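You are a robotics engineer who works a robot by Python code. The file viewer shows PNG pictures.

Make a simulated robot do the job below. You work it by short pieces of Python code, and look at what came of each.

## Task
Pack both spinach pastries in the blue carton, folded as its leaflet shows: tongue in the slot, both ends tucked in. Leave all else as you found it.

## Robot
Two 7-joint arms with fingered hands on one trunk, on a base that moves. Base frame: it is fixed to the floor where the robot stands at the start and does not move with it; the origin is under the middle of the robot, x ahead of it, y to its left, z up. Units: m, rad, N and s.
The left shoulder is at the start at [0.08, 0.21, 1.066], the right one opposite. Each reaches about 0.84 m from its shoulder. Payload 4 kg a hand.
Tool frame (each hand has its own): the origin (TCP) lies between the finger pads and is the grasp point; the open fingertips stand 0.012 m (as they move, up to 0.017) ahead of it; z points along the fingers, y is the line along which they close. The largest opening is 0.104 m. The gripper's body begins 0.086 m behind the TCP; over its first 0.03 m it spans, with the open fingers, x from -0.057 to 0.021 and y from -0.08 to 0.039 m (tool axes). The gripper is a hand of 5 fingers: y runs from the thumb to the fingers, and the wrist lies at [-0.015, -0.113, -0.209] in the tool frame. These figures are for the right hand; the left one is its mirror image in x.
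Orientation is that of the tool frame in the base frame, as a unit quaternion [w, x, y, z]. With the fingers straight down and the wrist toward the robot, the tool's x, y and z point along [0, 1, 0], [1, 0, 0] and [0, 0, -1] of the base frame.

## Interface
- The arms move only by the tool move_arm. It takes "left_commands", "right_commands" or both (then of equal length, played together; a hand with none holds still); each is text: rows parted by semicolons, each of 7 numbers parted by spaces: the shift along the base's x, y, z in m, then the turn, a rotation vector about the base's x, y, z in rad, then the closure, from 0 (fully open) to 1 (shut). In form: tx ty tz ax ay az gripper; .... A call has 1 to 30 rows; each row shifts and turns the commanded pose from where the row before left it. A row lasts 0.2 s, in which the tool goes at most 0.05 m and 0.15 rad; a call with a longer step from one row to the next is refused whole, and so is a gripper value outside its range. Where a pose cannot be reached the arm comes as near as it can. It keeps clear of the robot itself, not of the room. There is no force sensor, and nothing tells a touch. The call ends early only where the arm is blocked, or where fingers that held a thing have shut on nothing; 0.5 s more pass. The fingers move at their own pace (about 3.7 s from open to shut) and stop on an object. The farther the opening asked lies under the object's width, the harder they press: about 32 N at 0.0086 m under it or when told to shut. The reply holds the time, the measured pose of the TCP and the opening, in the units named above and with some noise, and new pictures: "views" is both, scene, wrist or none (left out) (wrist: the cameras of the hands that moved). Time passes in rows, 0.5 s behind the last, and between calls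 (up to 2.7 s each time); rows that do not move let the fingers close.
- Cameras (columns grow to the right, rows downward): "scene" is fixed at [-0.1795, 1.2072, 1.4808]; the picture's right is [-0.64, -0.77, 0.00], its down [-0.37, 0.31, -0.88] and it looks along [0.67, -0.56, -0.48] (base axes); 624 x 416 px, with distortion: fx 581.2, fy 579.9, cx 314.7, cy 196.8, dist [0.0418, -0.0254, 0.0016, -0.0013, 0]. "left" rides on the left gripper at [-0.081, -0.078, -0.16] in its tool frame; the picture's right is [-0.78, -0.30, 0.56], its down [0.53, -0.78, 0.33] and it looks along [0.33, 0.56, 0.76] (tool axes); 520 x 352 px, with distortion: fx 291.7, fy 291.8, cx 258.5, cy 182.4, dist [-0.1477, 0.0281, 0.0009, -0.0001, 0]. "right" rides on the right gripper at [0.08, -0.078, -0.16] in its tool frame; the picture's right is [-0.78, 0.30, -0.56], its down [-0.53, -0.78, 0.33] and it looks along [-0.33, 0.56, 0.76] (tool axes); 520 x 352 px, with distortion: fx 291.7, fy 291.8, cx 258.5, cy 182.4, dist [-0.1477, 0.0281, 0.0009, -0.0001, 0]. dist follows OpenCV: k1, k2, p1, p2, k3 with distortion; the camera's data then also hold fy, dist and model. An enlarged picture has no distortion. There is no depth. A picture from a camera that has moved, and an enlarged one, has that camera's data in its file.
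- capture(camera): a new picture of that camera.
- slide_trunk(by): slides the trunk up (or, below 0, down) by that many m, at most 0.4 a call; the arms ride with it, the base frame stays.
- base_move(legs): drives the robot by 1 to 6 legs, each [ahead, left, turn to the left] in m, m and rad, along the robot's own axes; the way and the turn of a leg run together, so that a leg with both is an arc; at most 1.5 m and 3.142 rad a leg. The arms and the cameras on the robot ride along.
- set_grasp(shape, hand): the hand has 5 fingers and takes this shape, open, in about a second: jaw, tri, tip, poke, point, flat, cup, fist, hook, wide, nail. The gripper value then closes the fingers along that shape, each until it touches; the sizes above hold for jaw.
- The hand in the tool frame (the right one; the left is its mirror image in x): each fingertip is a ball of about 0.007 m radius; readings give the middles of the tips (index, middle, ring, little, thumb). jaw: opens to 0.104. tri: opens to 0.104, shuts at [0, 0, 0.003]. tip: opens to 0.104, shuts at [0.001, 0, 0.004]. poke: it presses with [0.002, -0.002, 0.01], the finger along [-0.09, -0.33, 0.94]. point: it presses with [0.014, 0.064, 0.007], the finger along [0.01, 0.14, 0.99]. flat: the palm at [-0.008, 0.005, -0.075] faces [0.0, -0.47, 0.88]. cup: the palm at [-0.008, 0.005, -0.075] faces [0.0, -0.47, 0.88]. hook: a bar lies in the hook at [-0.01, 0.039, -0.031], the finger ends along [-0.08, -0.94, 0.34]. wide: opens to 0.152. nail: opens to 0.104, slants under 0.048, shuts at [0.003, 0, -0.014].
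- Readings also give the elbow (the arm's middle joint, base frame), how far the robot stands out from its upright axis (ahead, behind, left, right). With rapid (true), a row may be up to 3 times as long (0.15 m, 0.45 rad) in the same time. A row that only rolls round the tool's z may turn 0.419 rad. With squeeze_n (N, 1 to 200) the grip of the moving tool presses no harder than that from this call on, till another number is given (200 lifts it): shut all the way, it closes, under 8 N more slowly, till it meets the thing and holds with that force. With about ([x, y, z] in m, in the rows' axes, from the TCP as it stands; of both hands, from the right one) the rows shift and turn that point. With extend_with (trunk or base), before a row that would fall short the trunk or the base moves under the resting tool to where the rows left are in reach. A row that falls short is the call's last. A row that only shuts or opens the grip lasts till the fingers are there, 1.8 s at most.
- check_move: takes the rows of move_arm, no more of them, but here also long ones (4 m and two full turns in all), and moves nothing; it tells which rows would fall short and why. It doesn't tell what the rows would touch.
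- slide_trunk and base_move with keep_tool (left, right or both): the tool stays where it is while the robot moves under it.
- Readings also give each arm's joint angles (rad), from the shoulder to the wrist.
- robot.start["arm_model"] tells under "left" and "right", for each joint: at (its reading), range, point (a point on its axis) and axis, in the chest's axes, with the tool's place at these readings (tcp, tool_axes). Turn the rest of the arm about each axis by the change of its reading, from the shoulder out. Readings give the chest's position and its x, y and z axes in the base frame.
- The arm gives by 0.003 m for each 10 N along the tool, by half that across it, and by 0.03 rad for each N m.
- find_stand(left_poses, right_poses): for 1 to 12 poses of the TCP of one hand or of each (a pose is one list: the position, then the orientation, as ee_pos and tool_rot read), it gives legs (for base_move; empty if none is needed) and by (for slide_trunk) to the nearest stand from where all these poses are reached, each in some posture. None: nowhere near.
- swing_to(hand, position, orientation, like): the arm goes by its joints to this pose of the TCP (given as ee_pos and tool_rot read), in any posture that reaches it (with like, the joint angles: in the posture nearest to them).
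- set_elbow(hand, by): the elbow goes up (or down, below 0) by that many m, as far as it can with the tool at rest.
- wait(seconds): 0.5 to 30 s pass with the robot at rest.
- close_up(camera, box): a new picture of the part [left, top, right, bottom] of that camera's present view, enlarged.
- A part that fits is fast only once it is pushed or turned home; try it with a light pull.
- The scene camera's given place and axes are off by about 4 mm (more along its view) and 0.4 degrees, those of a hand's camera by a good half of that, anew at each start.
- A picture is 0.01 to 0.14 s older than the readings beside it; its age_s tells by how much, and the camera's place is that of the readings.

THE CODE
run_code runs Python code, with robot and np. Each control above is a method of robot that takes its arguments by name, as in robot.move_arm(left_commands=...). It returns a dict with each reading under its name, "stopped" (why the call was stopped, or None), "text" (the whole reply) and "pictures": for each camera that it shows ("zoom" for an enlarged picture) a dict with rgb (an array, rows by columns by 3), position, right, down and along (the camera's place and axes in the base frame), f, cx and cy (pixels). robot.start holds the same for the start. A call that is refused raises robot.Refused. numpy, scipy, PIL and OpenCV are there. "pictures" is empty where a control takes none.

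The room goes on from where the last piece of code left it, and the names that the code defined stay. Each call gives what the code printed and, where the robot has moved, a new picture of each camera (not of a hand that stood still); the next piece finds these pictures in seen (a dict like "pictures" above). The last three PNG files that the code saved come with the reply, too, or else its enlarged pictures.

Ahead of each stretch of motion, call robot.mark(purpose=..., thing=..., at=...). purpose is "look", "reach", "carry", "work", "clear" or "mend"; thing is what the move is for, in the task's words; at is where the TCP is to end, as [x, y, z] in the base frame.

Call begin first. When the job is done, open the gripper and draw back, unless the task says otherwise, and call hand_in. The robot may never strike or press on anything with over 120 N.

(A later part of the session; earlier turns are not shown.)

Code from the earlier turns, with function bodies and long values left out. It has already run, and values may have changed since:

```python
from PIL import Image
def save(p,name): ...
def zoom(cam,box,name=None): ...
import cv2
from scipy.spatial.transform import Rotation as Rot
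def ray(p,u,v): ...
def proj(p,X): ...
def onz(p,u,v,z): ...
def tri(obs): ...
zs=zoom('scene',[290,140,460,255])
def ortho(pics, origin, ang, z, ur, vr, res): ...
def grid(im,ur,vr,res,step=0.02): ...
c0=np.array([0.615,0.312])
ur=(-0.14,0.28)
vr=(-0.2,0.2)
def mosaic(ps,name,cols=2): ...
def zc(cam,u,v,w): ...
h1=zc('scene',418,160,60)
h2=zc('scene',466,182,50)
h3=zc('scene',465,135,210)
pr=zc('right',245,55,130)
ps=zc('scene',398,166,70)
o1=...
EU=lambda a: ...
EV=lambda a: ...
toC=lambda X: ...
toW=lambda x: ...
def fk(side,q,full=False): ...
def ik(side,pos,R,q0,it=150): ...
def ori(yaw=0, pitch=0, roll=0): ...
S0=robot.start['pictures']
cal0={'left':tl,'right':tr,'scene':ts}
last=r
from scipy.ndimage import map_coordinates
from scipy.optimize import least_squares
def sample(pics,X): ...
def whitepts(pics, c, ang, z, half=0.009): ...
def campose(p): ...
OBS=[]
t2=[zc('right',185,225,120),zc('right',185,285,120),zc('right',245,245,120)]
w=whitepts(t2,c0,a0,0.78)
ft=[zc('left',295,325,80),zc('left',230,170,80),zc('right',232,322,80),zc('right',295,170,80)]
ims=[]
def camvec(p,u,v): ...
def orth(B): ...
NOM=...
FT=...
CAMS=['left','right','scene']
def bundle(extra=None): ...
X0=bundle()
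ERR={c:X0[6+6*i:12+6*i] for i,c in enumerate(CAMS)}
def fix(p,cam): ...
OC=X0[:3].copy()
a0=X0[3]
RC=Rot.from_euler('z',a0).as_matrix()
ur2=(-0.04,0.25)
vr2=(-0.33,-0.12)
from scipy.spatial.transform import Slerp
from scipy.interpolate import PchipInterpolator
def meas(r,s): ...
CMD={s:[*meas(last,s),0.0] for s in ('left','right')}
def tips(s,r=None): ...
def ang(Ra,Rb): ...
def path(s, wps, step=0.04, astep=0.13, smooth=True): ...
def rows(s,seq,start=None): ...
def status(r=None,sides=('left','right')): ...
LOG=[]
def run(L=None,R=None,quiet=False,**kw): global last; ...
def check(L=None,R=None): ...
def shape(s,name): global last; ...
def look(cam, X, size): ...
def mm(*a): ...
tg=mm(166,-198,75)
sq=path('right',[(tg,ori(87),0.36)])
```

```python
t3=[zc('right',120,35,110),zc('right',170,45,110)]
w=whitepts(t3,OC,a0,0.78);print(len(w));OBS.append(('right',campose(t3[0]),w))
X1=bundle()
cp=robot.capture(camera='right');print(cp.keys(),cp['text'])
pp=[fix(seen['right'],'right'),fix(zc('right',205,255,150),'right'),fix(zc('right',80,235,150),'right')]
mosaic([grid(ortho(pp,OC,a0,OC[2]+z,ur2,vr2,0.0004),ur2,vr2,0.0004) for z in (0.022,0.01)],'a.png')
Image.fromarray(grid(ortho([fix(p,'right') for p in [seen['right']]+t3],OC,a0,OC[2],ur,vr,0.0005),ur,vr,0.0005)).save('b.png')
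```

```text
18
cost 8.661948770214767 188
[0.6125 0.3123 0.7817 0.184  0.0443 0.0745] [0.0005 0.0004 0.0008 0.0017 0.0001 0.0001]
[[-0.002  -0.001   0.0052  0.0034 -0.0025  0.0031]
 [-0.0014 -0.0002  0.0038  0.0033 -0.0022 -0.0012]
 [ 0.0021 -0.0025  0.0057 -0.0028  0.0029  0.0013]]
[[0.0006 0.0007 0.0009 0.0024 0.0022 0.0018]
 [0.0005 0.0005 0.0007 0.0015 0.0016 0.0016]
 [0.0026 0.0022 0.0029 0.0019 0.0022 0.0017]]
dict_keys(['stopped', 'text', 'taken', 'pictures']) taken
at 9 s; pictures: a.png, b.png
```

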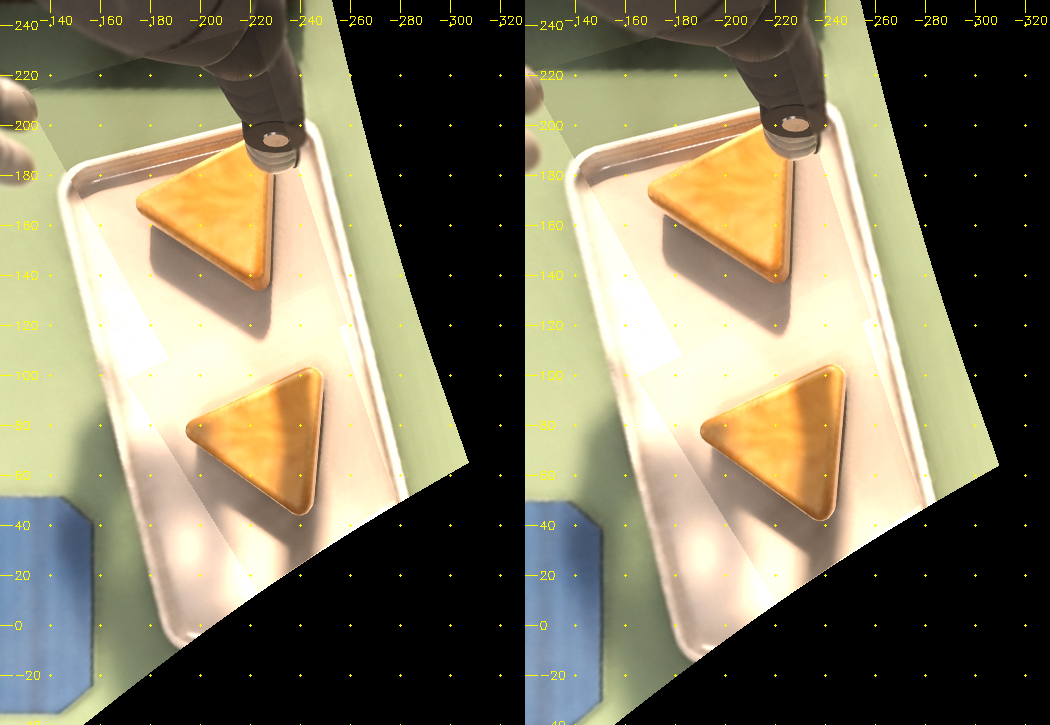

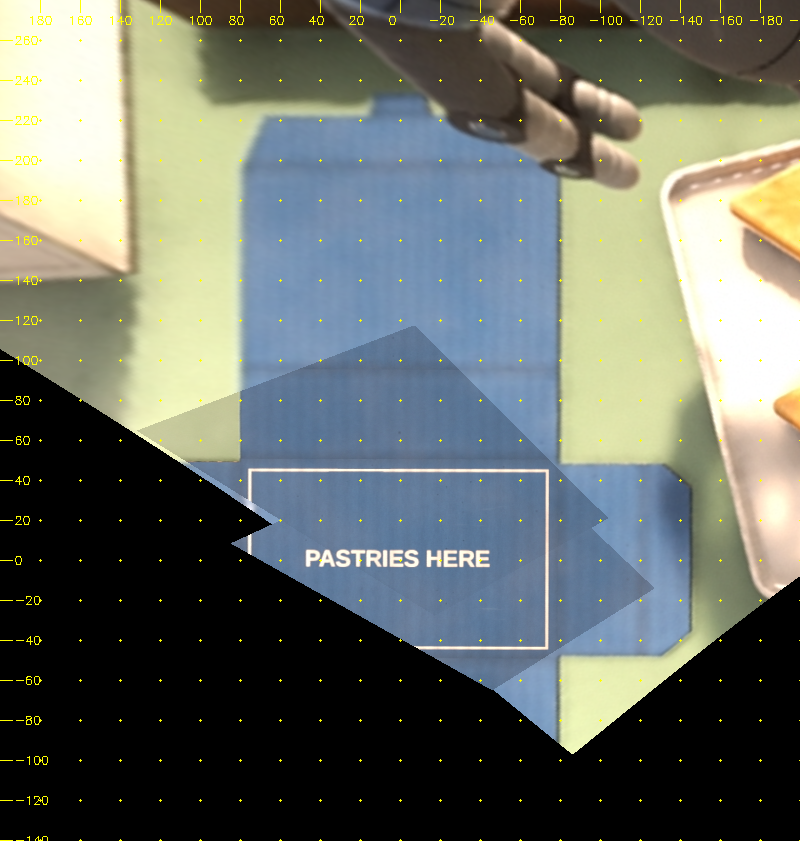

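```python
def setframe(o,a):
    global OC,a0,RC
    W={s:(toW(CMD[s][0]),RC@CMD[s][1]) for s in CMD}
    OC=np.array(o,float);a0=a;RC=Rot.from_euler('z',a0).as_matrix()
    for s in CMD: CMD[s][0]=toC(W[s][0]);CMD[s][1]=RC.T@W[s][1]
def sync(s,k=0.5):
    p,R=meas(last,s);CMD[s][0]=CMD[s][0]+k*(p-CMD[s][0])
    CMD[s][1]=Rot.from_rotvec(k*Rot.from_matrix(R@CMD[s][1].T).as_rotvec()).as_matrix()@CMD[s][1]
ERR={c:X1[6+6*i:12+6*i] for i,c in enumerate(CAMS)};setframe(X1[:3],X1[3]);sync('right',0.7)
robot.mark(purpose='reach',thing='first spinach pastry',at=toW(mm(166,-201,16)).tolist())
r=run(R=path('right',[(mm(166,-201,28),ori(87),0.36,2),(mm(166,-201,16),None,0.36,2),(None,None,1.0)]),squeeze_n=5)
save(look('right',mm(166,-200,15),0.14),'a.png')
```

```text
t 12.5 stopped None
right pos [ 165.1 -202.8   16.7] err [-0.9 -1.8  0.7] rot [0.004 0.002 0.   ] w 0.0415 q [0.07, 1.049, 0.426, 0.421, 0.271, -1.576, -1.799]
  tool tips [[8.9, 17.0, 4.1], [-9.1, 30.7, 4.6], [-24.9, -6.7, -59.1], [-35.9, -7.3, -65.9], [-0.2, -32.8, 3.2]]
  tips [[157.1, -185.3, 12.7], [175.8, -172.6, 12.2], [189.7, -211.0, 75.7], [200.7, -212.2, 82.5], [163.6, -235.5, 13.3]]
at 12 s; pictures: scene, right, a.png
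```

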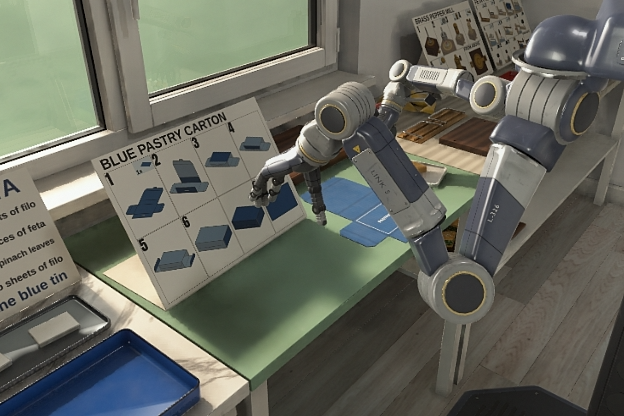

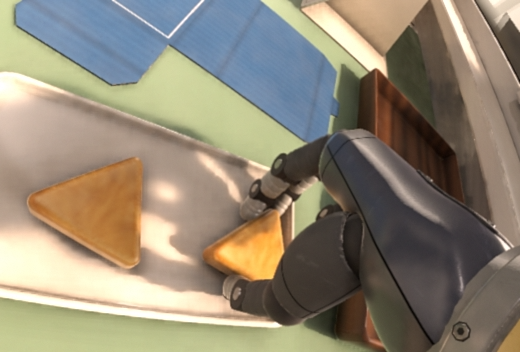

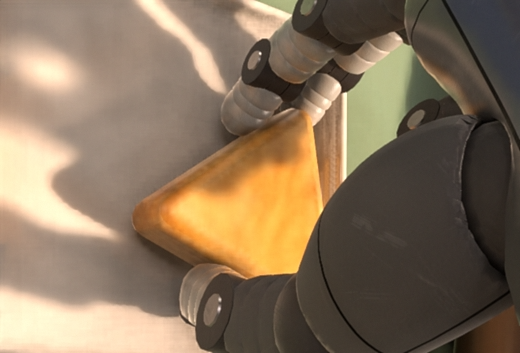

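```python
sync('right',0.3)
robot.mark(purpose='carry',thing='first spinach pastry',at=toW(mm(0,23,14.5)).tolist())
r=run(R=path('right',[(mm(165,-201,26),None,1,2),(mm(150,-190,55),ori(80),1,2),(mm(8,12,50),ori(5),1,10),(mm(0,23,24),ori(0),1,2),(mm(0,23,14.5),None,1,2)]))
save(look('right',mm(0,10,5),0.2),'a.png')
```

```text
t 17.4 stopped None
right pos [-2.9 21.6 15.7] err [-2.9 -1.4  1.2] rot [-0.001  0.002  0.   ] w 0.0408 q [-1.14, 0.312, 0.483, 1.58, -0.529, -1.328, 0.628]
  tool tips [[9.7, 18.2, 4.4], [-9.1, 30.7, 4.6], [-25.1, -4.7, -64.2], [-36.7, -5.7, -70.0], [-0.2, -32.8, 3.2]]
  tips [[15.3, 31.3, 11.2], [27.8, 12.5, 11.0], [-7.5, -3.5, 79.9], [-8.5, -15.1, 85.7], [-35.7, 21.3, 12.5]]
at 17 s; pictures: scene, right, a.png
```

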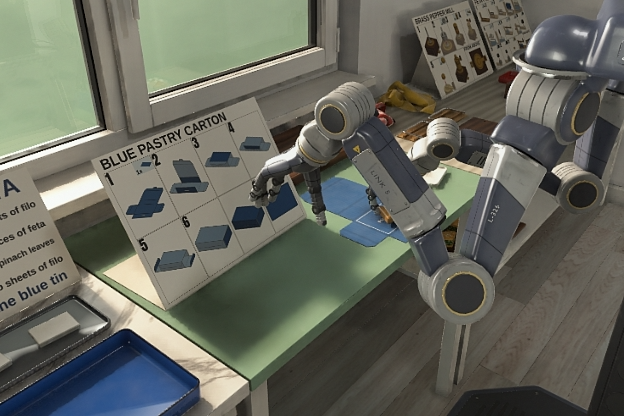

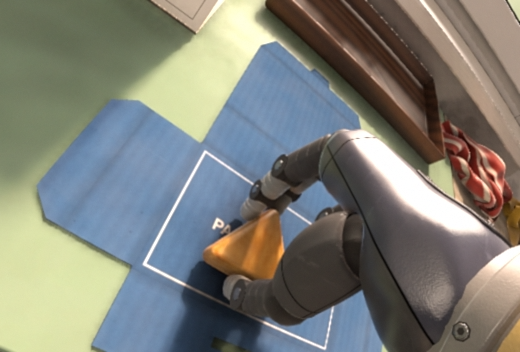

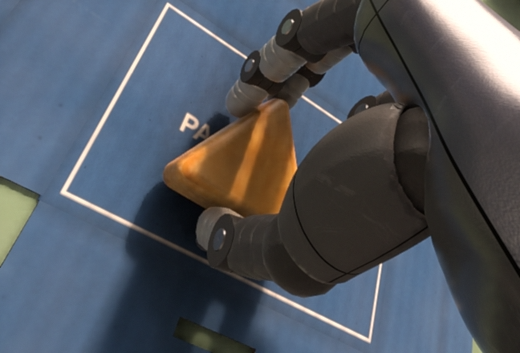

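```python
t4=[zc('right',190,205,160),zc('right',190,270,160),zc('right',290,310,160)]
w=whitepts(t4,OC,a0,0.78);print(len(w));OBS.append(('right',campose(t4[0]),w))
X1=bundle();print(X1[24:].reshape(-1,6))
ERR={c:X1[6+6*i:12+6*i] for i,c in enumerate(CAMS)};setframe(X1[:3],X1[3]);sync('right',0.4)
robot.mark(purpose='clear',thing='first spinach pastry',at=toW(mm(0,22,45)).tolist())
p0=CMD['right'][0].copy()
r=run(R=path('right',[(None,None,0.36),(None,None,None,1),(p0+mm(0,0,30),None,None,2)]))
robot.mark(purpose='reach',thing='second spinach pastry',at=toW(mm(68.4,-231,16)).tolist())
r=run(R=path('right',[(mm(30,-100,65),ori(12),0.36,4),(mm(68.4,-231,42),ori(24.5),0.36,5)]))
pp=[fix(zc('right',245,255,170),'right')]
Image.fromarray(grid(ortho(pp,OC,a0,OC[2]+0.02,ur2,vr2,0.0004),ur2,vr2,0.0004)).save('a.png')
```

```text
12
cost 14.94500332187235 206
[0.613  0.3124 0.7811 0.1833 0.0444 0.0746] [0.0004 0.0004 0.0007 0.0017 0.0001 0.0001]
[[-0.0019 -0.0009  0.0053  0.0038 -0.003   0.0035]
 [-0.0017 -0.0004  0.0031  0.0018 -0.0006 -0.0015]
 [ 0.0013 -0.0024  0.0041 -0.0028  0.003   0.0018]]
[[0.0006 0.0006 0.0009 0.0024 0.0022 0.0018]
 [0.0004 0.0004 0.0007 0.0013 0.0014 0.0015]
 [0.0025 0.0021 0.0028 0.0019 0.0021 0.0017]]
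[[-0.0001 -0.0001  0.0001  0.0003 -0.0004  0.0001]
 [-0.     -0.0001  0.0003 -0.0003  0.0002  0.0008]
 [ 0.     -0.      0.     -0.0001  0.0001  0.0001]
 [-0.0005 -0.0005  0.0004  0.0006 -0.0007  0.0005]
 [-0.      0.0005  0.      0.0001  0.     -0.0007]
 [ 0.0001  0.0007 -0.0012 -0.0007  0.0002 -0.0006]]
t 19.5 stopped None
right pos [-2.1 20.2 47.5] err [-0.4 -2.2  1.9] rot [-0.001  0.001  0.   ] w 0.0668 q [-1.129, 0.351, 0.475, 1.639, -0.534, -1.408, 0.579]
  tool tips [[8.8, 40.3, 4.2], [-8.7, 39.3, 4.4], [-25.2, -6.8, -55.8], [-35.0, -8.2, -62.4], [-0.9, -42.1, 3.0]]
  tips [[38.2, 29.0, 43.2], [37.2, 11.5, 43.0], [-8.8, -5.0, 103.3], [-10.2, -14.8, 110.0], [-44.2, 19.2, 44.6]]
t 21.9 stopped None
right pos [  64.4 -231.5   43.3] err [-4.  -0.5  1.3] rot [ 0.004 -0.001 -0.   ] w 0.0668 q [-0.419, 0.386, 0.771, 1.656, 0.188, -1.47, -0.777]
  tool tips [[8.8, 40.3, 4.2], [-8.7, 39.3, 4.4], [-25.2, -6.8, -55.8], [-35.0, -8.2, -62.4], [-0.9, -42.1, 3.0]]
  tips [[97.5, -206.7, 39.2], [103.8, -223.1, 39.0], [68.6, -257.5, 99.0], [71.4, -267.0, 105.5], [26.5, -249.7, 40.2]]
at 22 s; pictures: scene, right, a.png
```

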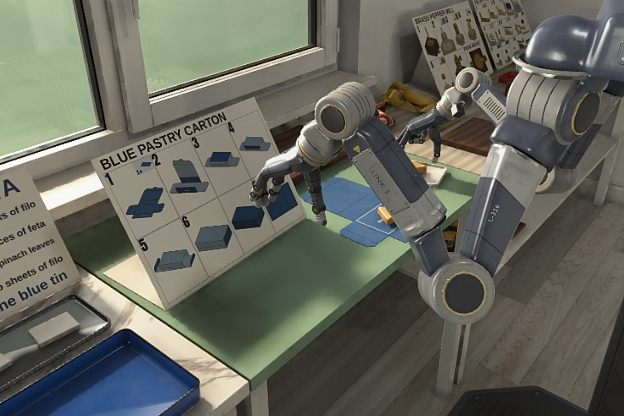

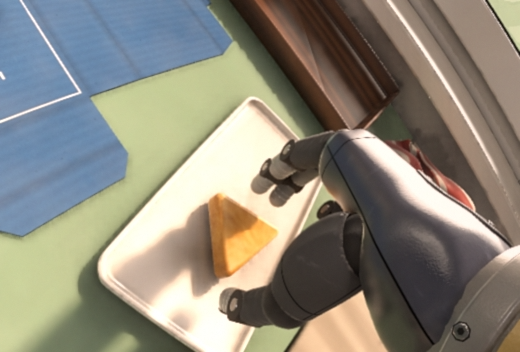

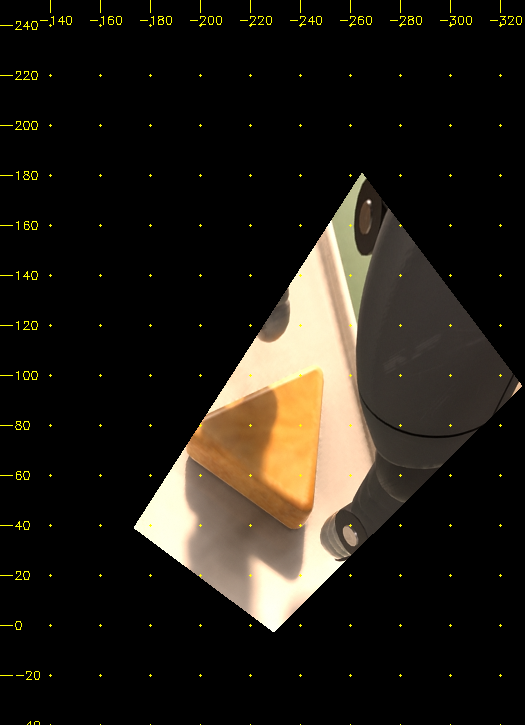

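```python
for l,c in LOG:
    A=orth(np.array(l['chest axes']).T);p,R=fk('right',l['right_joint angles'])
    print(l['clock'],l['robot x, y, heading'],l['chest position'],l['chest axes'][2],l['left_ee_pos'],np.array(l['chest position'])+A@p-l['right_ee_pos'])
sync('right',0.9)
r=run(R=path('right',[(mm(68,-230.5,27),ori(24.5),0.36,2),(mm(68,-230.5,16),None,0.36,2),(None,None,1.0)]),squeeze_n=5)
save(look('right',mm(70,-225,15),0.14),'a.png')
```

```text
9.1 [0.1722, 0.2066, 0.184] [0.1773, 0.2092, 1.1958] [0.0025, 0.0012, 1.0] [0.5042, 0.68, 0.9829] [-0.0023 -0.0019  0.0018]
12.5 [0.1722, 0.2066, 0.184] [0.1774, 0.2091, 1.1958] [0.0025, 0.0012, 1.0] [0.5043, 0.68, 0.9829] [-0.0014 -0.0014  0.002 ]
17.4 [0.1722, 0.2066, 0.184] [0.1768, 0.2096, 1.1959] [0.0014, 0.0017, 1.0] [0.5042, 0.6803, 0.9828] [-0.0001 -0.0017  0.0019]
19.5 [0.1722, 0.2066, 0.184] [0.1767, 0.2096, 1.1959] [0.0014, 0.0018, 1.0] [0.5041, 0.6803, 0.9827] [-0.001  -0.0017 -0.0002]
21.9 [0.1722, 0.2066, 0.184] [0.1776, 0.2095, 1.1953] [0.0017, 0.0012, 1.0] [0.504, 0.6801, 0.9829] [-0.0001 -0.0015  0.0012]
t 24.4 stopped None
right pos [  71.7 -229.5   15.3] err [ 3.7  1.  -0.7] rot [-0.003 -0.     0.001] w 0.0515 q [-0.424, 0.358, 0.768, 1.581, 0.201, -1.372, -0.787]
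  tool tips [[8.0, 33.0, 4.0], [-9.1, 33.1, 3.5], [-24.9, -6.4, -60.8], [-35.9, -7.7, -66.4], [-0.2, -33.3, 2.3]]
  tips [[98.4, -208.5, 11.2], [105.6, -224.0, 11.8], [76.2, -254.6, 76.2], [79.6, -265.1, 81.8], [41.5, -243.5, 13.0]]
at 24 s; pictures: scene, right, a.png
```

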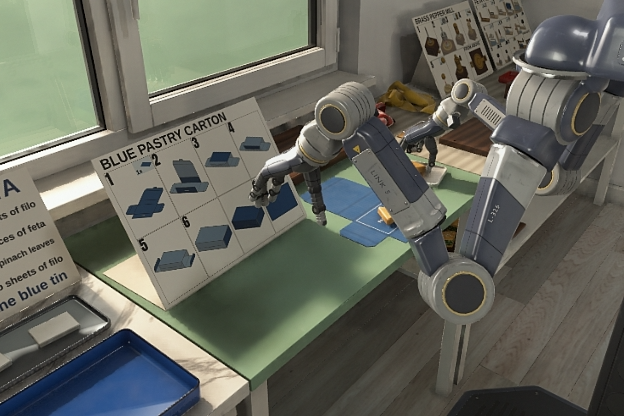

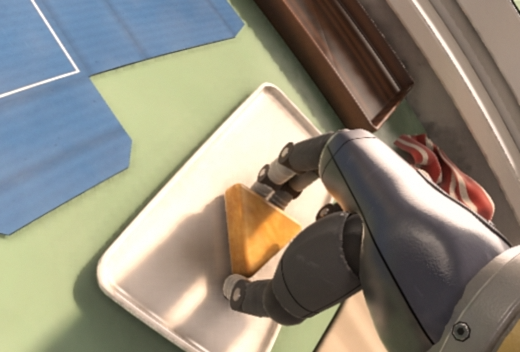

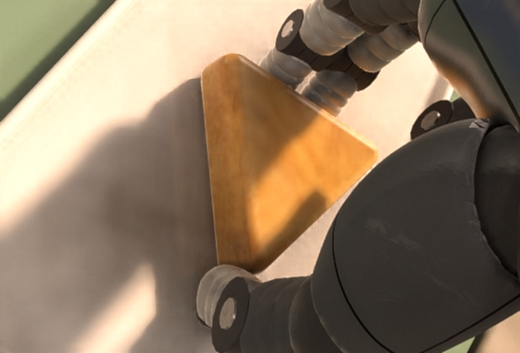

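```python
def now(s):
    p=robot.capture(camera=s)['pictures'][s];o,B=campose(p);on,Bn=NOM[s]
    R=B@Bn.T;return toC(o-R@on),RC.T@R
print([now('right')[0]*1000 for i in range(2)],meas(last,'right')[0]*1000,now('left')[0]*1000,meas(last,'left')[0]*1000)
CMD['right'][0]=CMD['right'][0]+mm(3,0,-0.5)
robot.mark(purpose='carry',thing='second spinach pastry',at=toW(mm(-1,-23,14)).tolist())
p0=CMD['right'][0].copy()
r=run(R=path('right',[(p0+mm(0,0,10),None,1,2),(p0+mm(-5,12,38),ori(22),1,2),(mm(3,-34,46),ori(2),1,7),(mm(-1,-23,24),ori(0),1,2),(mm(-1,-23,14),None,1,2)]))
print(now('right')[0]*1000)
save(look('right',mm(0,0,5),0.2),'a.png')
```

```text
[array([  70.9135, -228.9097,   15.4079]), array([  70.9135, -228.9097,   15.4079])] [  71.7252 -229.466    15.2949] [-40.564  380.4347 200.7865] [-40.0199 381.3322 201.6949]
t 27.7 stopped None
right pos [ -3.5 -23.6  15.1] err [-2.5 -0.6  1.1] rot [-0.004  0.002  0.001] w 0.0511 q [-1.096, 0.218, 0.52, 1.679, -0.449, -1.314, 0.548]
  tool tips [[9.1, 33.3, 4.0], [-9.1, 33.1, 3.5], [-25.4, -3.9, -63.7], [-37.1, -5.5, -70.3], [-0.2, -33.3, 2.3]]
  tips [[29.8, -14.5, 11.0], [29.6, -32.7, 11.6], [-7.3, -48.7, 78.9], [-8.9, -60.4, 85.6], [-36.8, -23.8, 12.9]]
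[ -1.4291 -23.3243  15.094 ]
at 28 s; pictures: scene, right, a.png
```

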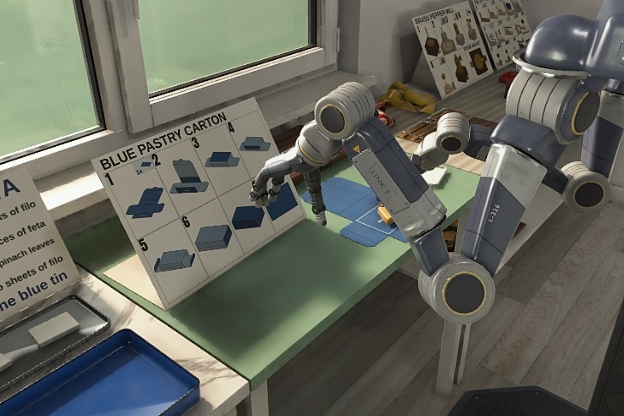

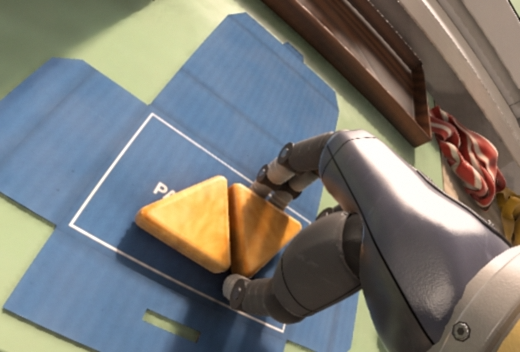

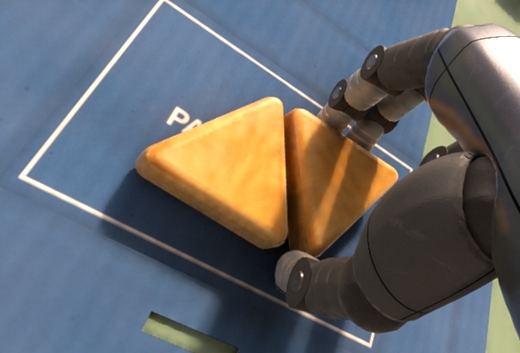

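```python
robot.mark(purpose='clear',thing='second spinach pastry',at=toW(mm(-10,-20,60)).tolist())
p0=CMD['right'][0].copy()
r=run(R=path('right',[(None,None,0.36),(None,None,None,1),(p0+mm(0,0,25),None,None,2),(mm(-10,-20,60),None,0.3,1)]))
robot.mark(purpose='reach',thing='blue carton',at=toW(mm(36,60,10)).tolist())
shape('right','nail');shape('left','poke')
pl_=meas(last,'left')[0]
a=look('scene',pl_+mm(-10,0,50),0.25);b=look('left',pl_+mm(0,0,30),0.17);c=look('right',meas(last,'right')[0]+mm(0,0,20),0.25)
mosaic([a,b,c],'a.png')
```

```text
t 30.0 stopped None
right pos [-10.5 -20.8  61.3] err [-0.5 -0.8  1.3] rot [-0.003  0.     0.001] w 0.0727 q [-1.094, 0.276, 0.497, 1.787, -0.469, -1.461, 0.492]
  tool tips [[9.2, 42.8, 4.6], [-7.2, 42.9, 3.8], [-25.3, -7.2, -54.7], [-35.6, -7.6, -62.2], [-0.1, -43.7, 3.0]]
  tips [[32.3, -11.6, 56.7], [32.4, -28.0, 57.5], [-17.7, -45.9, 116.1], [-18.1, -56.2, 123.6], [-54.2, -20.9, 58.3]]
t 30.9 stopped None
right pos [-10.8 -20.4  60.8] err [-0.8 -0.4  0.8] rot [-0.004  0.002  0.001] w 0.0977 q [-1.096, 0.276, 0.497, 1.785, -0.469, -1.463, 0.494]
  tool tips [[0.3, 58.9, 1.7], [-8.4, -4.1, -45.3], [-25.3, -7.2, -54.7], [-35.6, -7.6, -62.2], [0.6, -59.6, 2.5]]
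  tips [[48.1, -20.1, 59.0], [-14.8, -28.6, 106.1], [-17.8, -45.5, 115.6], [-18.2, -55.8, 123.2], [-70.4, -19.9, 58.4]]
t 32.6 stopped None
left pos [-40.1 381.5 201.7] err [ 0.2 -0.   0.8] rot [0. 0. 0.] w 0.0 q [1.344, 0.71, -0.721, 1.967, 0.82, -1.773, -0.133]
  tool tips [[-2.5, 4.4, 4.5], [9.3, -2.2, -41.5], [25.1, -7.8, -49.5], [38.3, -8.8, -55.9], [-10.8, 1.1, -38.0]]
  tips [[-35.7, 379.1, 197.2], [-42.3, 390.9, 243.2], [-47.9, 406.7, 251.2], [-48.9, 419.9, 257.6], [-38.9, 370.8, 239.7]]
at 33 s; pictures: scene, right, left, a.png
```

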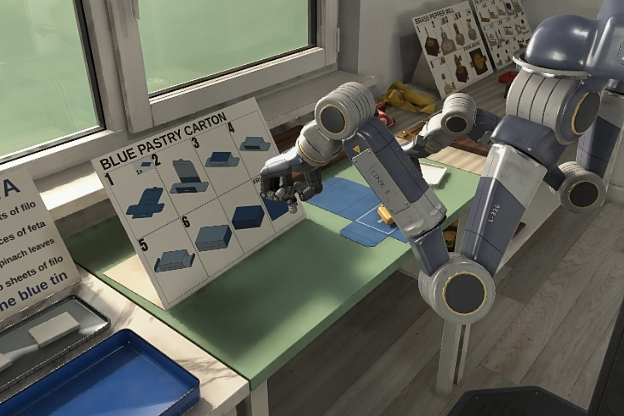

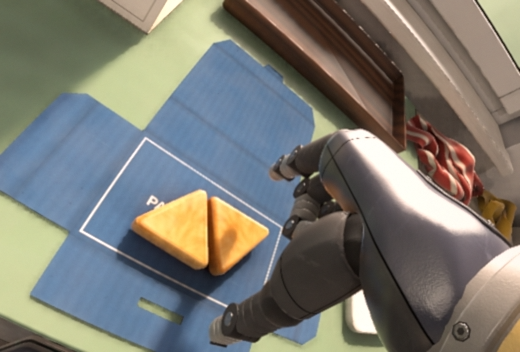

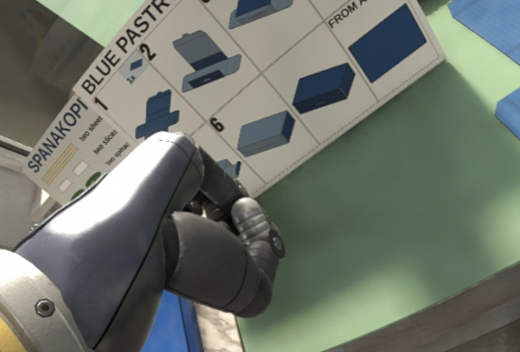

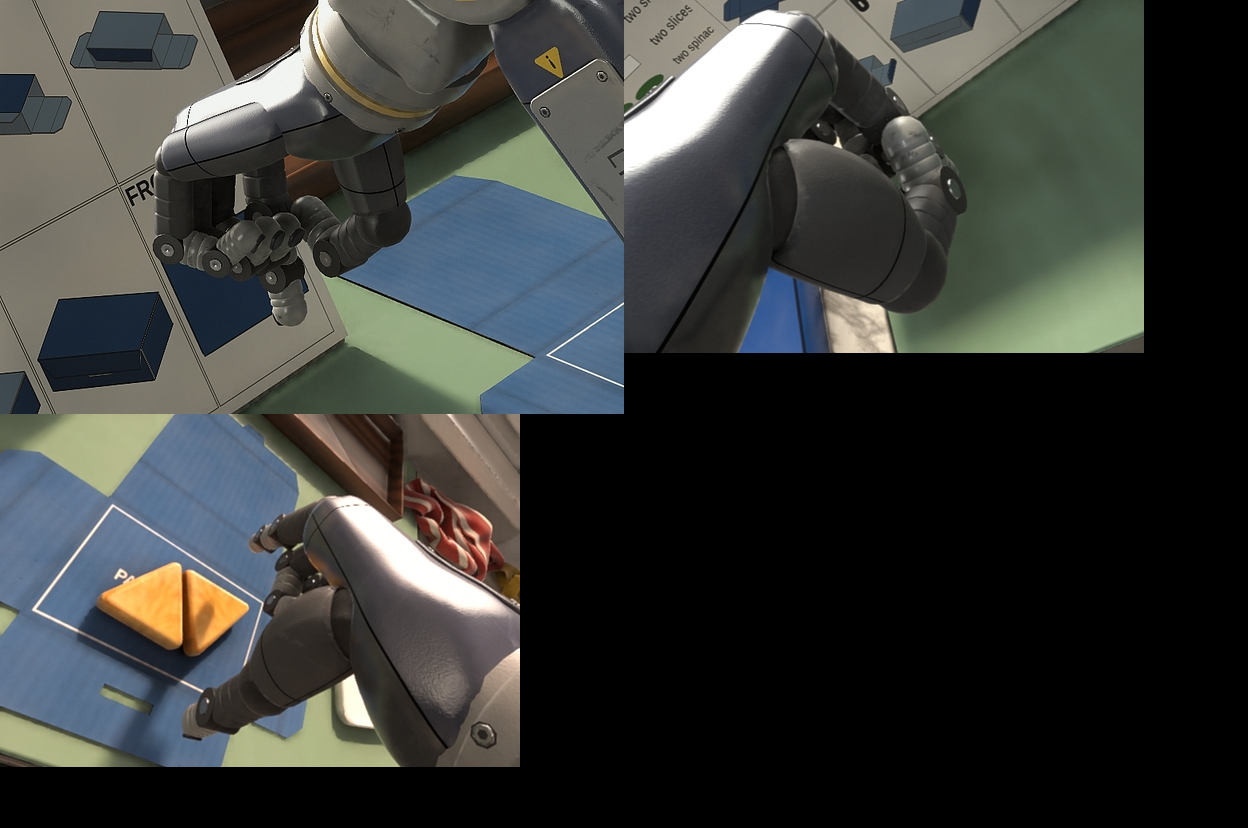

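```python
def toolx(p,u,v,pose,x):
    o,d=ray(p,u,v);P,R=pose;o=R.T@(toC(o)-P);d=R.T@RC.T@d
    return np.round((o+d*(x/1000-o[0])/d[0])*1000,1)
ps0=meas(robot.start,'left');H1,H2,H3=[fix(h,'scene') for h in (h1,h2,h3)]
for n,p,u,v,x in (('litPIP',H1,226,183,49),('litDIP',H1,181,248,49),('littip',H1,163,282,43),('idxPIP',H1,387,150,0),('idxDIP',H1,340,247,0),('idxtip',H1,322,312,-6),('ringtip',H1,203,348,27.6),('midtip',H1,270,343,11),
  ('thIP',H2,272,212,8),('thtip',H2,328,343,0),('nailtop',H2,372,340,0),('nailbot',H2,370,398,0),('ballbot',H2,328,398,0),('thbase',H3,305,186,0),('thMCP',H3,312,280,0),('litMCP',H3,180,235,42),('flange',H3,325,150,15),('wrist',H3,405,75,15)):
    print(n,toolx(p,u,v,ps0,x))
ps1=meas(last,'left')
for n,u,v,x in (('litPIP',168,248,48),('litDIP',215,265,46),('litMCP',172,160,42),('idxtip',290,310,-2.5),('idxDIP',278,276,4),('idxPIP',255,215,2),('thIP',328,260,-2),('thMCP',392,222,-3),('thbase',372,150,0),('thtip',308,212,-11)):
    print('poke',n,toolx(a,u,v,ps1,x))
d=look('right',meas(last,'right')[0]+mm(-60,0,3),0.05);e=look('scene',pl_+mm(0,0,25),0.14)
f_=look('right',meas(last,'right')[0]+mm(45,0,30),0.12)
mosaic([d,e,f_],'a.png')
t5=[zc('right',130,180,160),zc('right',130,245,160),zc('right',215,180,160)]
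w=whitepts(t5,OC,a0,0.78);print(len(w));OBS.append(('right',campose(t5[0]),w))
X1=bundle();print(X1[24:].reshape(-1,6))
ur3=(-0.125,0.075);vr3=(-0.1,0.15)
Image.fromarray(grid(ortho([fix(p,'right') for p in [seen['right']]+t5+[zc('right',100,300,160)]],OC,a0,OC[2],ur3,vr3,0.00025),ur3,vr3,0.00025,0.01)).save('b.png')
```

```text
litPIP [ 49.   39.7 -45.7]
litDIP [ 49.   48.8 -29.6]
littip [ 43.   57.5 -17.7]
idxPIP [  0.   43.6 -36.2]
idxDIP [  0.   52.2 -13.3]
idxtip [-6.  59.9  5. ]
ringtip [27.6 59.8  1.7]
midtip [11.  57.7  5.2]
thIP [  8.  -52.1 -18.6]
thtip [  0.  -59.    2.6]
nailtop [  0.  -66.2  -0.8]
nailbot [  0.  -67.3   8.2]
ballbot [ -0.  -60.3  11.2]
thbase [   0.   -30.6 -113.2]
thMCP [  0.  -44.1 -57. ]
litMCP [ 42.   25.  -74.9]
flange [  15.   -51.3 -145.5]
wrist [  15.   -94.9 -200.9]
poke litPIP [ 48.   24.2 -38.8]
poke litDIP [ 46.    0.4 -38.6]
poke litMCP [ 42.   25.5 -75.6]
poke idxtip [-2.5  4.6  5.6]
poke idxDIP [  4.    5.  -13.5]
poke idxPIP [  2.   18.8 -36.7]
poke thIP [ -2.  -17.3 -26.4]
poke thMCP [ -3.  -50.1 -54.7]
poke thbase [  0.  -42.5 -85.2]
poke thtip [-11.    1.  -38.7]
16
cost 15.913503495857332 228
[0.613  0.3125 0.7812 0.1835 0.0444 0.0746] [0.0004 0.0004 0.0007 0.0017 0.0001 0.0001]
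[[-0.0019 -0.0009  0.0054  0.0038 -0.0032  0.0034]
 [-0.0017 -0.0004  0.0032  0.0019 -0.0006 -0.0014]
 [ 0.0015 -0.0024  0.0039 -0.0028  0.0028  0.0018]]
[[0.0006 0.0006 0.0009 0.0023 0.0021 0.0018]
 [0.0004 0.0004 0.0006 0.0013 0.0014 0.0015]
 [0.0025 0.0021 0.0028 0.0019 0.0021 0.0017]]
[[-0.0002 -0.0001  0.0001  0.0003 -0.0005  0.0001]
 [-0.0001 -0.0002  0.0003 -0.0001  0.0001  0.0007]
 [ 0.     -0.      0.     -0.0001  0.0001  0.0001]
 [-0.0005 -0.0006  0.0003  0.0007 -0.0007  0.0005]
 [ 0.      0.0005 -0.      0.0002 -0.     -0.0007]
 [ 0.0001  0.0006 -0.0014 -0.0007  0.0002 -0.0007]
 [ 0.0001  0.0003  0.0005 -0.0005  0.0001  0.0003]]
at 33 s; pictures: a.png, b.png
```

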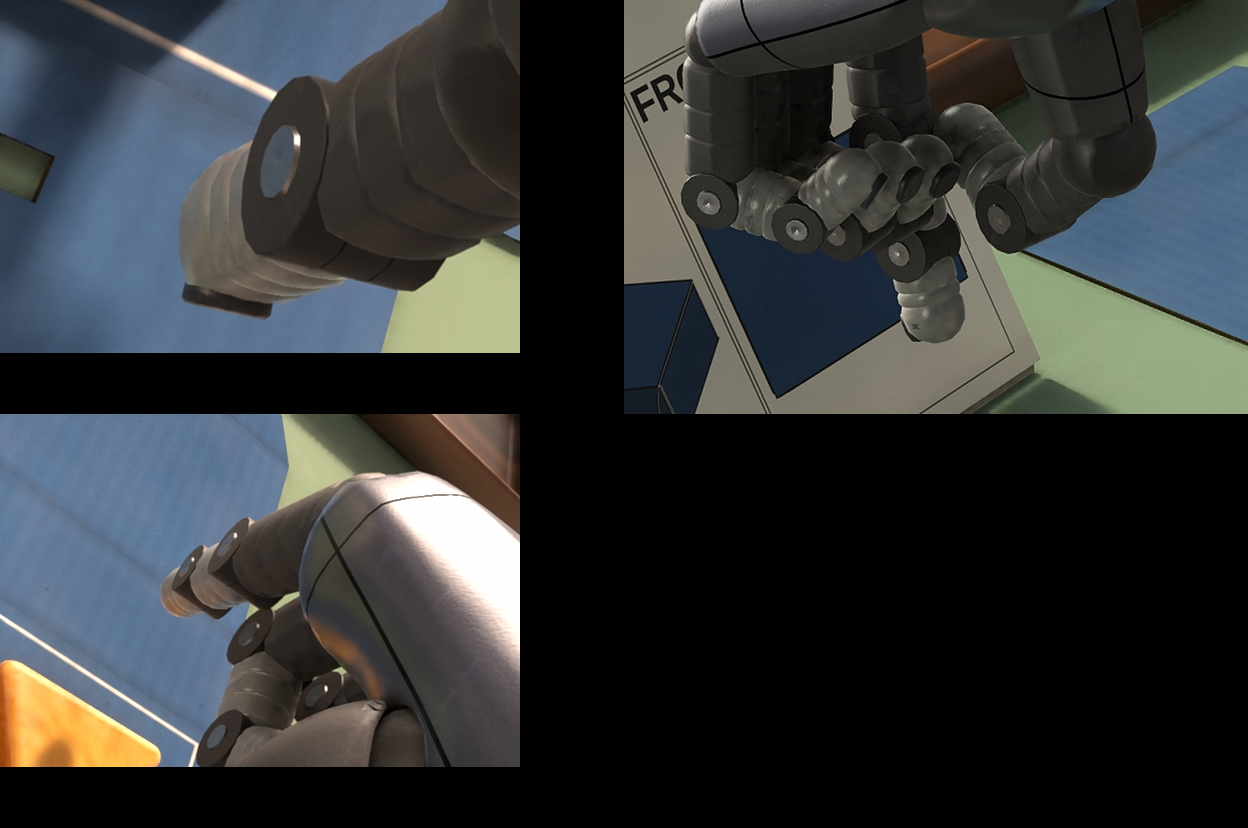

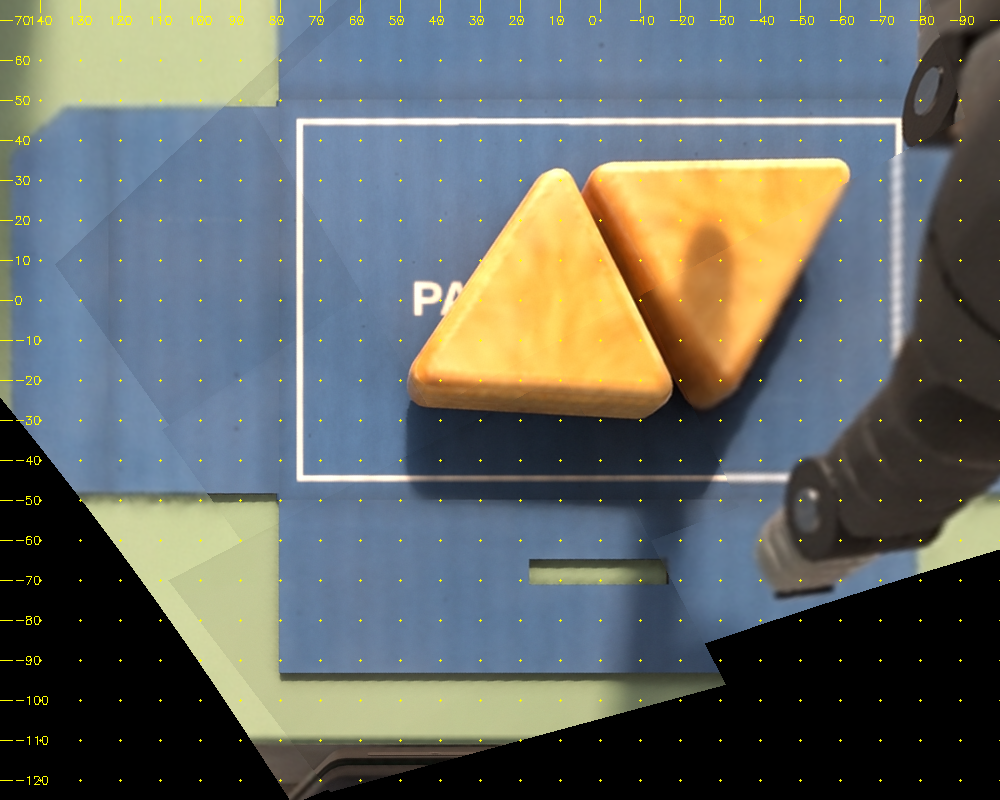

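```python
ERR={c:X1[6+6*i:12+6*i] for i,c in enumerate(CAMS)};setframe(X1[:3],X1[3])
CURL={'mid':[(-10,29,-75),(-10,27,-35),(-9,4,-26),(-9,-3,-43)],'ring':[(-26,27,-76),(-26,26,-36),(-25,2,-33),(-25,-8,-51)],'lit':[(-42,25,-75),(-42,24,-39),(-40,0,-39),(-38,-9,-56)]}
THC=[(0,-36,-100),(3,-50,-55),(10,-17,-26),(11,1,-38)]
HS={'poke':dict(CURL,idx=[(6,27,-77),(4,19,-37),(2,5,-14),(2.5,4.4,4.5)],th=THC),
    'point':dict(CURL,idx=[(6,27,-77),(11,48,-42),(13,60,-19),(14,63,0)],th=THC),
    'nail0':dict(CURL,idx=[(6,27,-77),(3,44,-38),(1,54,-16),(0,59,2)],th=[(0,-36,-100),(0,-47,-56),(0,-56,-19),(0,-59.6,2.5)])}
def handcaps(s,p,R,sh):
    H=HS[sh];C=[]
    for k,v in H.items():
        rr=(14,10,8) if k=='th' else (9,8,7.3)
        for i in range(3): C.append((k+str(i),v[i],v[i+1],rr[i]))
    for x0,x1 in ((4,0),(-18,-15),(-41,-30)): C.append(('palm',(x0,22,-81),(x1,-45,-122),15))
    C+=[('flange',(-15,-75,-159),(-15,-113,-209),42),('cam',(86,-88,-173),(50,-100,-185),24)]
    m=np.array([-1 if s=='left' else 1,1,1])/1000
    return [(s[0]+'_'+n,p+R@(np.array(a)*m),p+R@(np.array(b)*m),r/1000) for n,a,b,r in C]
def armcaps(s,p,R,q0=None):
    A=RC.T@orth(np.array(last['chest axes']).T);c=toC(last['chest position'])
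    q,e,mg,P=ik(s,A.T@(p-c),A.T@R,last[s+'_joint angles'] if q0 is None else q0,60)
    ax=fk(s,q,True)[3]@A.T;P=c+P@A.T
    return [(s[0]+'_upper',P[1],P[3],0.06),(s[0]+'_fore',P[3],P[5],0.05),(s[0]+'_wr',P[5]-0.02*ax[5],P[5]+0.02*ax[5],0.047)],(np.round(q,2),round(e,4),round(mg,2))
def cpts(C,n=14):
    t=np.linspace(0,1,n)[:,None]
    return np.concatenate([a+(b-a)*t for _,a,b,_ in C]),np.repeat([c[3] for c in C],n),np.repeat([c[0] for c in C],n)
def cdist(C1,C2):
    P,r,n=cpts(C1);Q,s,m=cpts(C2);D=np.linalg.norm(P[:,None]-Q[None],axis=2)-r[:,None]-s[None]
    i,j=np.unravel_index(D.argmin(),D.shape);return round(D[i,j]*1000,1),str(n[i]),str(m[j])
def lowest(C,k=4):
    return sorted([(round((min(a[2],b[2])-r)*1000,1),n) for n,a,b,r in C])[:k]
G=dict(hu=49.5,hv=79.7,fw=43.7,bw=45.5,lid=101.5,flap=25.8,tg=11.2,ew=42,tab=24.5,eh=48)
def box(fw=0,bw=0,lid=0,flap=0,tg=0,eL=0,tL=0,eR=0,tR=0,pose=(0,0,0)):
    g=G;D={};hu,hv=g['hu'],g['hv'];rad=np.radians
    D['base']=[(-hu,-hv,0),(hu,-hv,0),(hu,hv,0),(-hu,hv,0)]
    def quad(p,q,h0,h1): return [(p[0],-h0,p[1]),(q[0],-h1,q[1]),(q[0],h1,q[1]),(p[0],h0,p[1])]
    p=np.array([-hu,0]);d=np.array([-np.cos(rad(fw)),np.sin(rad(fw))])
    D['fw']=quad(p,p+d*g['fw'],hv,hv);D['slot']=quad(p+d*15.5,p+d*21.5,17.3,17.3)
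    p=np.array([hu,0]);t=0
    for n,an,h0,h1 in (('bw',bw,hv,hv),('lid',lid,hv,hv),('flap',flap,hv,hv-12),('tg',tg,15.8,12)):
        t+=rad(an);q=p+g[n]*np.array([np.cos(t),np.sin(t)]);D[n]=quad(p,q,h0,h1);p=q
    for sg,n,e,tb in ((1,'L',eL,tL),(-1,'R',eR,tR)):
        p=np.array([hv,0]);q=p+g['ew']*np.array([np.cos(rad(e)),np.sin(rad(e))]);d=np.array([np.cos(rad(e+tb)),np.sin(rad(e+tb))]);q1=q+d*10.5;q2=q+d*g['tab'];h=g['eh']
        F=lambda u,a:(u,sg*a[0],a[1])
        D['e'+n]=[F(-h,p),F(-h,q),F(h,q),F(h,p)];D['t'+n]=[F(-h,q),F(-h,q1),F(-h+12,q2),F(h-12,q2),F(h,q1),F(h,q)]
    Rz=Rot.from_euler('z',pose[2],degrees=True).as_matrix()
    return {k:(np.array(v,float)@Rz.T+np.array([pose[0],pose[1],0]))/1000 for k,v in D.items()}
def polydist(P,V):
    n=np.cross(V[1]-V[0],V[-1]-V[0]);n/=np.linalg.norm(n);h=(P-V[0])@n;ins=np.ones(len(P),bool);de=np.full(len(P),9.)
    for a,b in zip(V,np.roll(V,-1,0)):
        ins&=np.cross(b-a,P-a)@n>=0;t=np.clip((P-a)@(b-a)/((b-a)@(b-a)),0,1);de=np.minimum(de,np.linalg.norm(P-a-t[:,None]*(b-a),axis=1))
    return np.where(ins,np.abs(h),de)
def bdist(C,B,lim=12):
    P,r,n=cpts(C);out={}
    for k,V in B.items():
        if k=='slot': continue
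        d=polydist(P,V)-r;i=d.argmin()
        if d[i]*1000<lim: out[k]=(round(float(d[i])*1000,1),str(n[i]))
    return out
OBST={'leaflet':mm((142,135,-2),(300,140,259),(290,555,259),(132,552,-2)),'tray':mm((185,-138,11),(212,-242,11),(12,-292,11),(-17,-187,11)),'wood':mm((250,100,35),(250,-230,35),(400,-230,35),(400,100,35)),'woodf':mm((250,100,35),(250,-230,35),(250,-230,0),(250,100,0))}
def vcam(s,p,R):
    on,Bn=NOM[s];B=RC@R@Bn
    return fix(dict(position=toW(p+R@on),right=B[:,0],down=B[:,1],along=B[:,2],f=270.,cx=258.5,cy=182.4,rgb=np.full((352,520,3),170,np.uint8)),s)
def render(cam,C,B,marks=()):
    im=cam['rgb'].copy();items=[];dep=lambda X:(toW(X)-cam['position'])@cam['along']
    for k,V in B.items():
        if dep(V).min()>0.02: items.append((dep(V).mean()+(1 if np.abs(V[:,2]).max()<0.012 else 0)-(0.02 if k=='slot' else 0),'p',proj(cam,toW(V)),k))
    P,r,n=cpts(C,10)
    for x,rr,nn in zip(P,r,n):
        if dep(x)>0.035: items.append((dep(x),'c',proj(cam,toW(x))[0],(rr*cam['f']/dep(x),nn)))
    for d,t,uv,e in sorted(items,key=lambda i:-i[0]):
        if np.abs(uv).max()>5000: continue
        if t=='p': cv2.fillPoly(im,[uv.astype(np.int32)],(70,110,180));cv2.polylines(im,[uv.astype(np.int32)],True,(0,0,60),1)
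        else:
            cv2.circle(im,(int(uv[0]),int(uv[1])),int(e[0]),(200,120,120) if e[1][0]=='l' else (120,200,120),-1);cv2.circle(im,(int(uv[0]),int(uv[1])),int(e[0]),(60,60,60),1)
    return im
def overlay(p,B,col=(255,255,0),balls=()):
    im=p['rgb'].copy()
    for k,V in B.items():
        V=np.concatenate([np.linspace(a,b,6) for a,b in zip(V,np.roll(V,-1,0))])
        cv2.polylines(im,[(proj(p,toW(V))*16).astype(np.int32)],True,col,1,cv2.LINE_AA,4)
    for x in balls:
        uv=proj(p,toW(x))[0];cv2.circle(im,(int(uv[0]),int(uv[1])),int(p['f']*0.007/((toW(x)-p['position'])@p['along'])),(255,0,0),1)
    return im
def at(s,X,R,pt): return np.array(X)-R@(np.array(pt)*np.array([-1 if s=='left' else 1,1,1])/1000)
SC=fix(zs,'scene')
def preview(L,R_,B,name=None):
    CL=handcaps('left',*L);CR=handcaps('right',*R_);AL,il=armcaps('left',*L[:2]);AR,ir=armcaps('right',*R_[:2])
    print('L',il,lowest(CL,3),bdist(CL,B),bdist(CL+AL,OBST,25));print('R',ir,lowest(CR,3),bdist(CR,B),bdist(CR+AR,OBST,25));print('  LR',cdist(CL+AL,CR+AR))
    C=CL+CR+AL+AR
    ims=[render(vcam('left',*L[:2]),C,B),render(vcam('right',*R_[:2]),C,B),render(SC,C,B)]
    if name: mosaic(ims,name,3)
    return ims
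RL=ori(-90,8);pL=at('left',mm(36,62,7),RL,(14,63,0))
RR=ori(0,25);pR=at('right',mm(-100,25,8),RR,(0,-59.6,2.5))
preview((pL,RL,'point'),(pR,RR,'nail0'),box(),'a.png')
print(bdist(handcaps('left',pL,RL,'point'),box(90,90,90)))
```

```text
L (array([ 0.71,  0.78, -1.12,  1.06,  1.48, -1.38, -1.49]), np.float64(0.0), np.float64(0.62)) [(np.float64(-0.3), 'l_idx2'), (np.float64(11.6), 'l_th1'), (np.float64(13.6), 'l_th2')] {'base': (-0.3, 'l_idx2'), 'bw': (7.9, 'l_idx2'), 'eL': (11.7, 'l_idx2'), 'tL': (11.7, 'l_th1')} {}
R (array([-1.06,  0.01, -0.01,  1.7 , -0.98, -1.22,  1.19]), np.float64(0.0), np.float64(0.79)) [(np.float64(0.0), 'r_th2'), (np.float64(19.0), 'r_th1'), (np.float64(51.3), 'r_idx2')] {'fw': (2.5, 'r_th2')} {}
  LR (np.float64(46.3), 'l_idx1', 'r_idx2')
{'base': (-0.3, 'l_idx2'), 'bw': (2.0, 'l_idx0'), 'lid': (-6.1, 'l_idx1'), 'eL': (11.7, 'l_idx2'), 'tL': (11.7, 'l_th1')}
at 33 s; pictures: a.png
```

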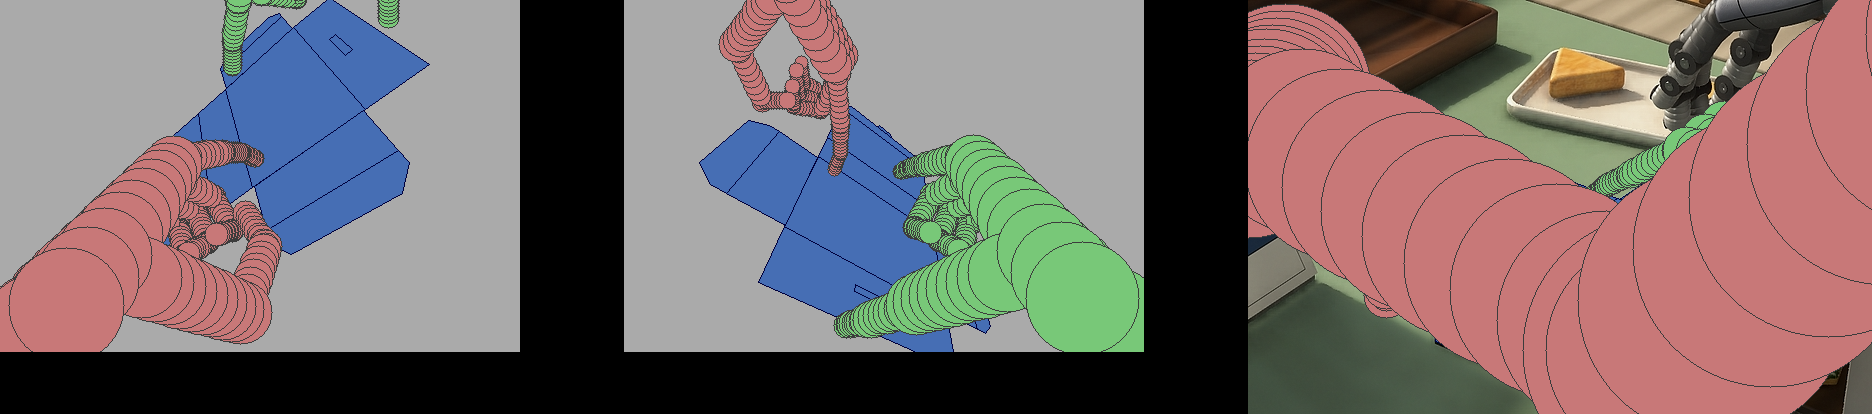

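```python
np.set_printoptions(legacy='1.25')
RL=ori(-90,13);pL=at('left',mm(36,63,7),RL,(14,63,0))
robot.mark(purpose='reach',thing='blue carton',at=toW(pL).tolist())
shape('left','point')
sL=path('left',[(pL+mm(0,8,45),RL,0,13),(pL+mm(0,0,10),RL,0,3)])
sR=path('right',[(mm(-72,20,28),ori(0,20),0.62,14)])
check(sL,sR)
r=run(sL,sR)
pr_=now('right')[0]
a=look('left',pr_+mm(0,0,10),0.16);b=look('right',pr_+mm(0,0,10),0.12);c=look('right',mm(36,100,40),0.2)
mosaic([overlay(a,box(),balls=tips('right')),overlay(b,box(),balls=tips('right')),overlay(c,box(),balls=tips('left'))],'a.png')
```

```text
t 34.2 stopped None
left pos [-40.  381.5 201.6] err [ 0.3 -0.1  0.8] rot [0. 0. 0.] w 0.0 q [1.344, 0.71, -0.721, 1.967, 0.82, -1.773, -0.133]
  tool tips [[-14.1, 64.4, -0.7], [9.2, -7.5, -51.8], [25.2, -10.8, -57.1], [38.3, -11.0, -61.6], [-19.1, 32.8, -26.1]]
  tips [[24.5, 367.6, 202.3], [-47.4, 390.7, 253.4], [-50.8, 406.7, 258.7], [-51.0, 419.8, 263.2], [-7.0, 362.5, 227.7]]
Traceback (most recent call last):
  File "code24", line 8, in <module>
    check(sL,sR)
    ~~~~~^^^^^^^
  File "code14", line 53, in check
    r=robot.check_move(**{s+'_commands':rows(s,v[:30]) for s,v in (('left',L),('right',R)) if v});print(r['text'])
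Refused: give rows for one hand, or as many for the one as for the other
at 34 s; pictures: scene
```

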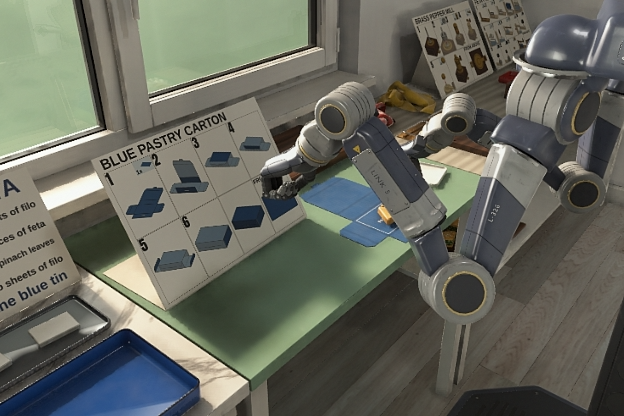

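```python
def check(L=None,R=None):
    seqs={k:list(v) for k,v in (('left',L),('right',R)) if v};n=max(len(v) for v in seqs.values())
    for v in seqs.values(): v+=[v[-1]]*(n-len(v))
    r=robot.check_move(**{s+'_commands':rows(s,v[:30]) for s,v in seqs.items()});print('\n'.join(l for l in r['text'].split('\n') if 'fingertips' not in l));return 'every row is in reach' in r['text']
a=look('scene',pl_+mm(0,0,40),0.2);b=look('left',pl_+mm(20,0,30),0.17)
mosaic([a,b],'a.png')
```

```text
at 34 s; pictures: a.png
```

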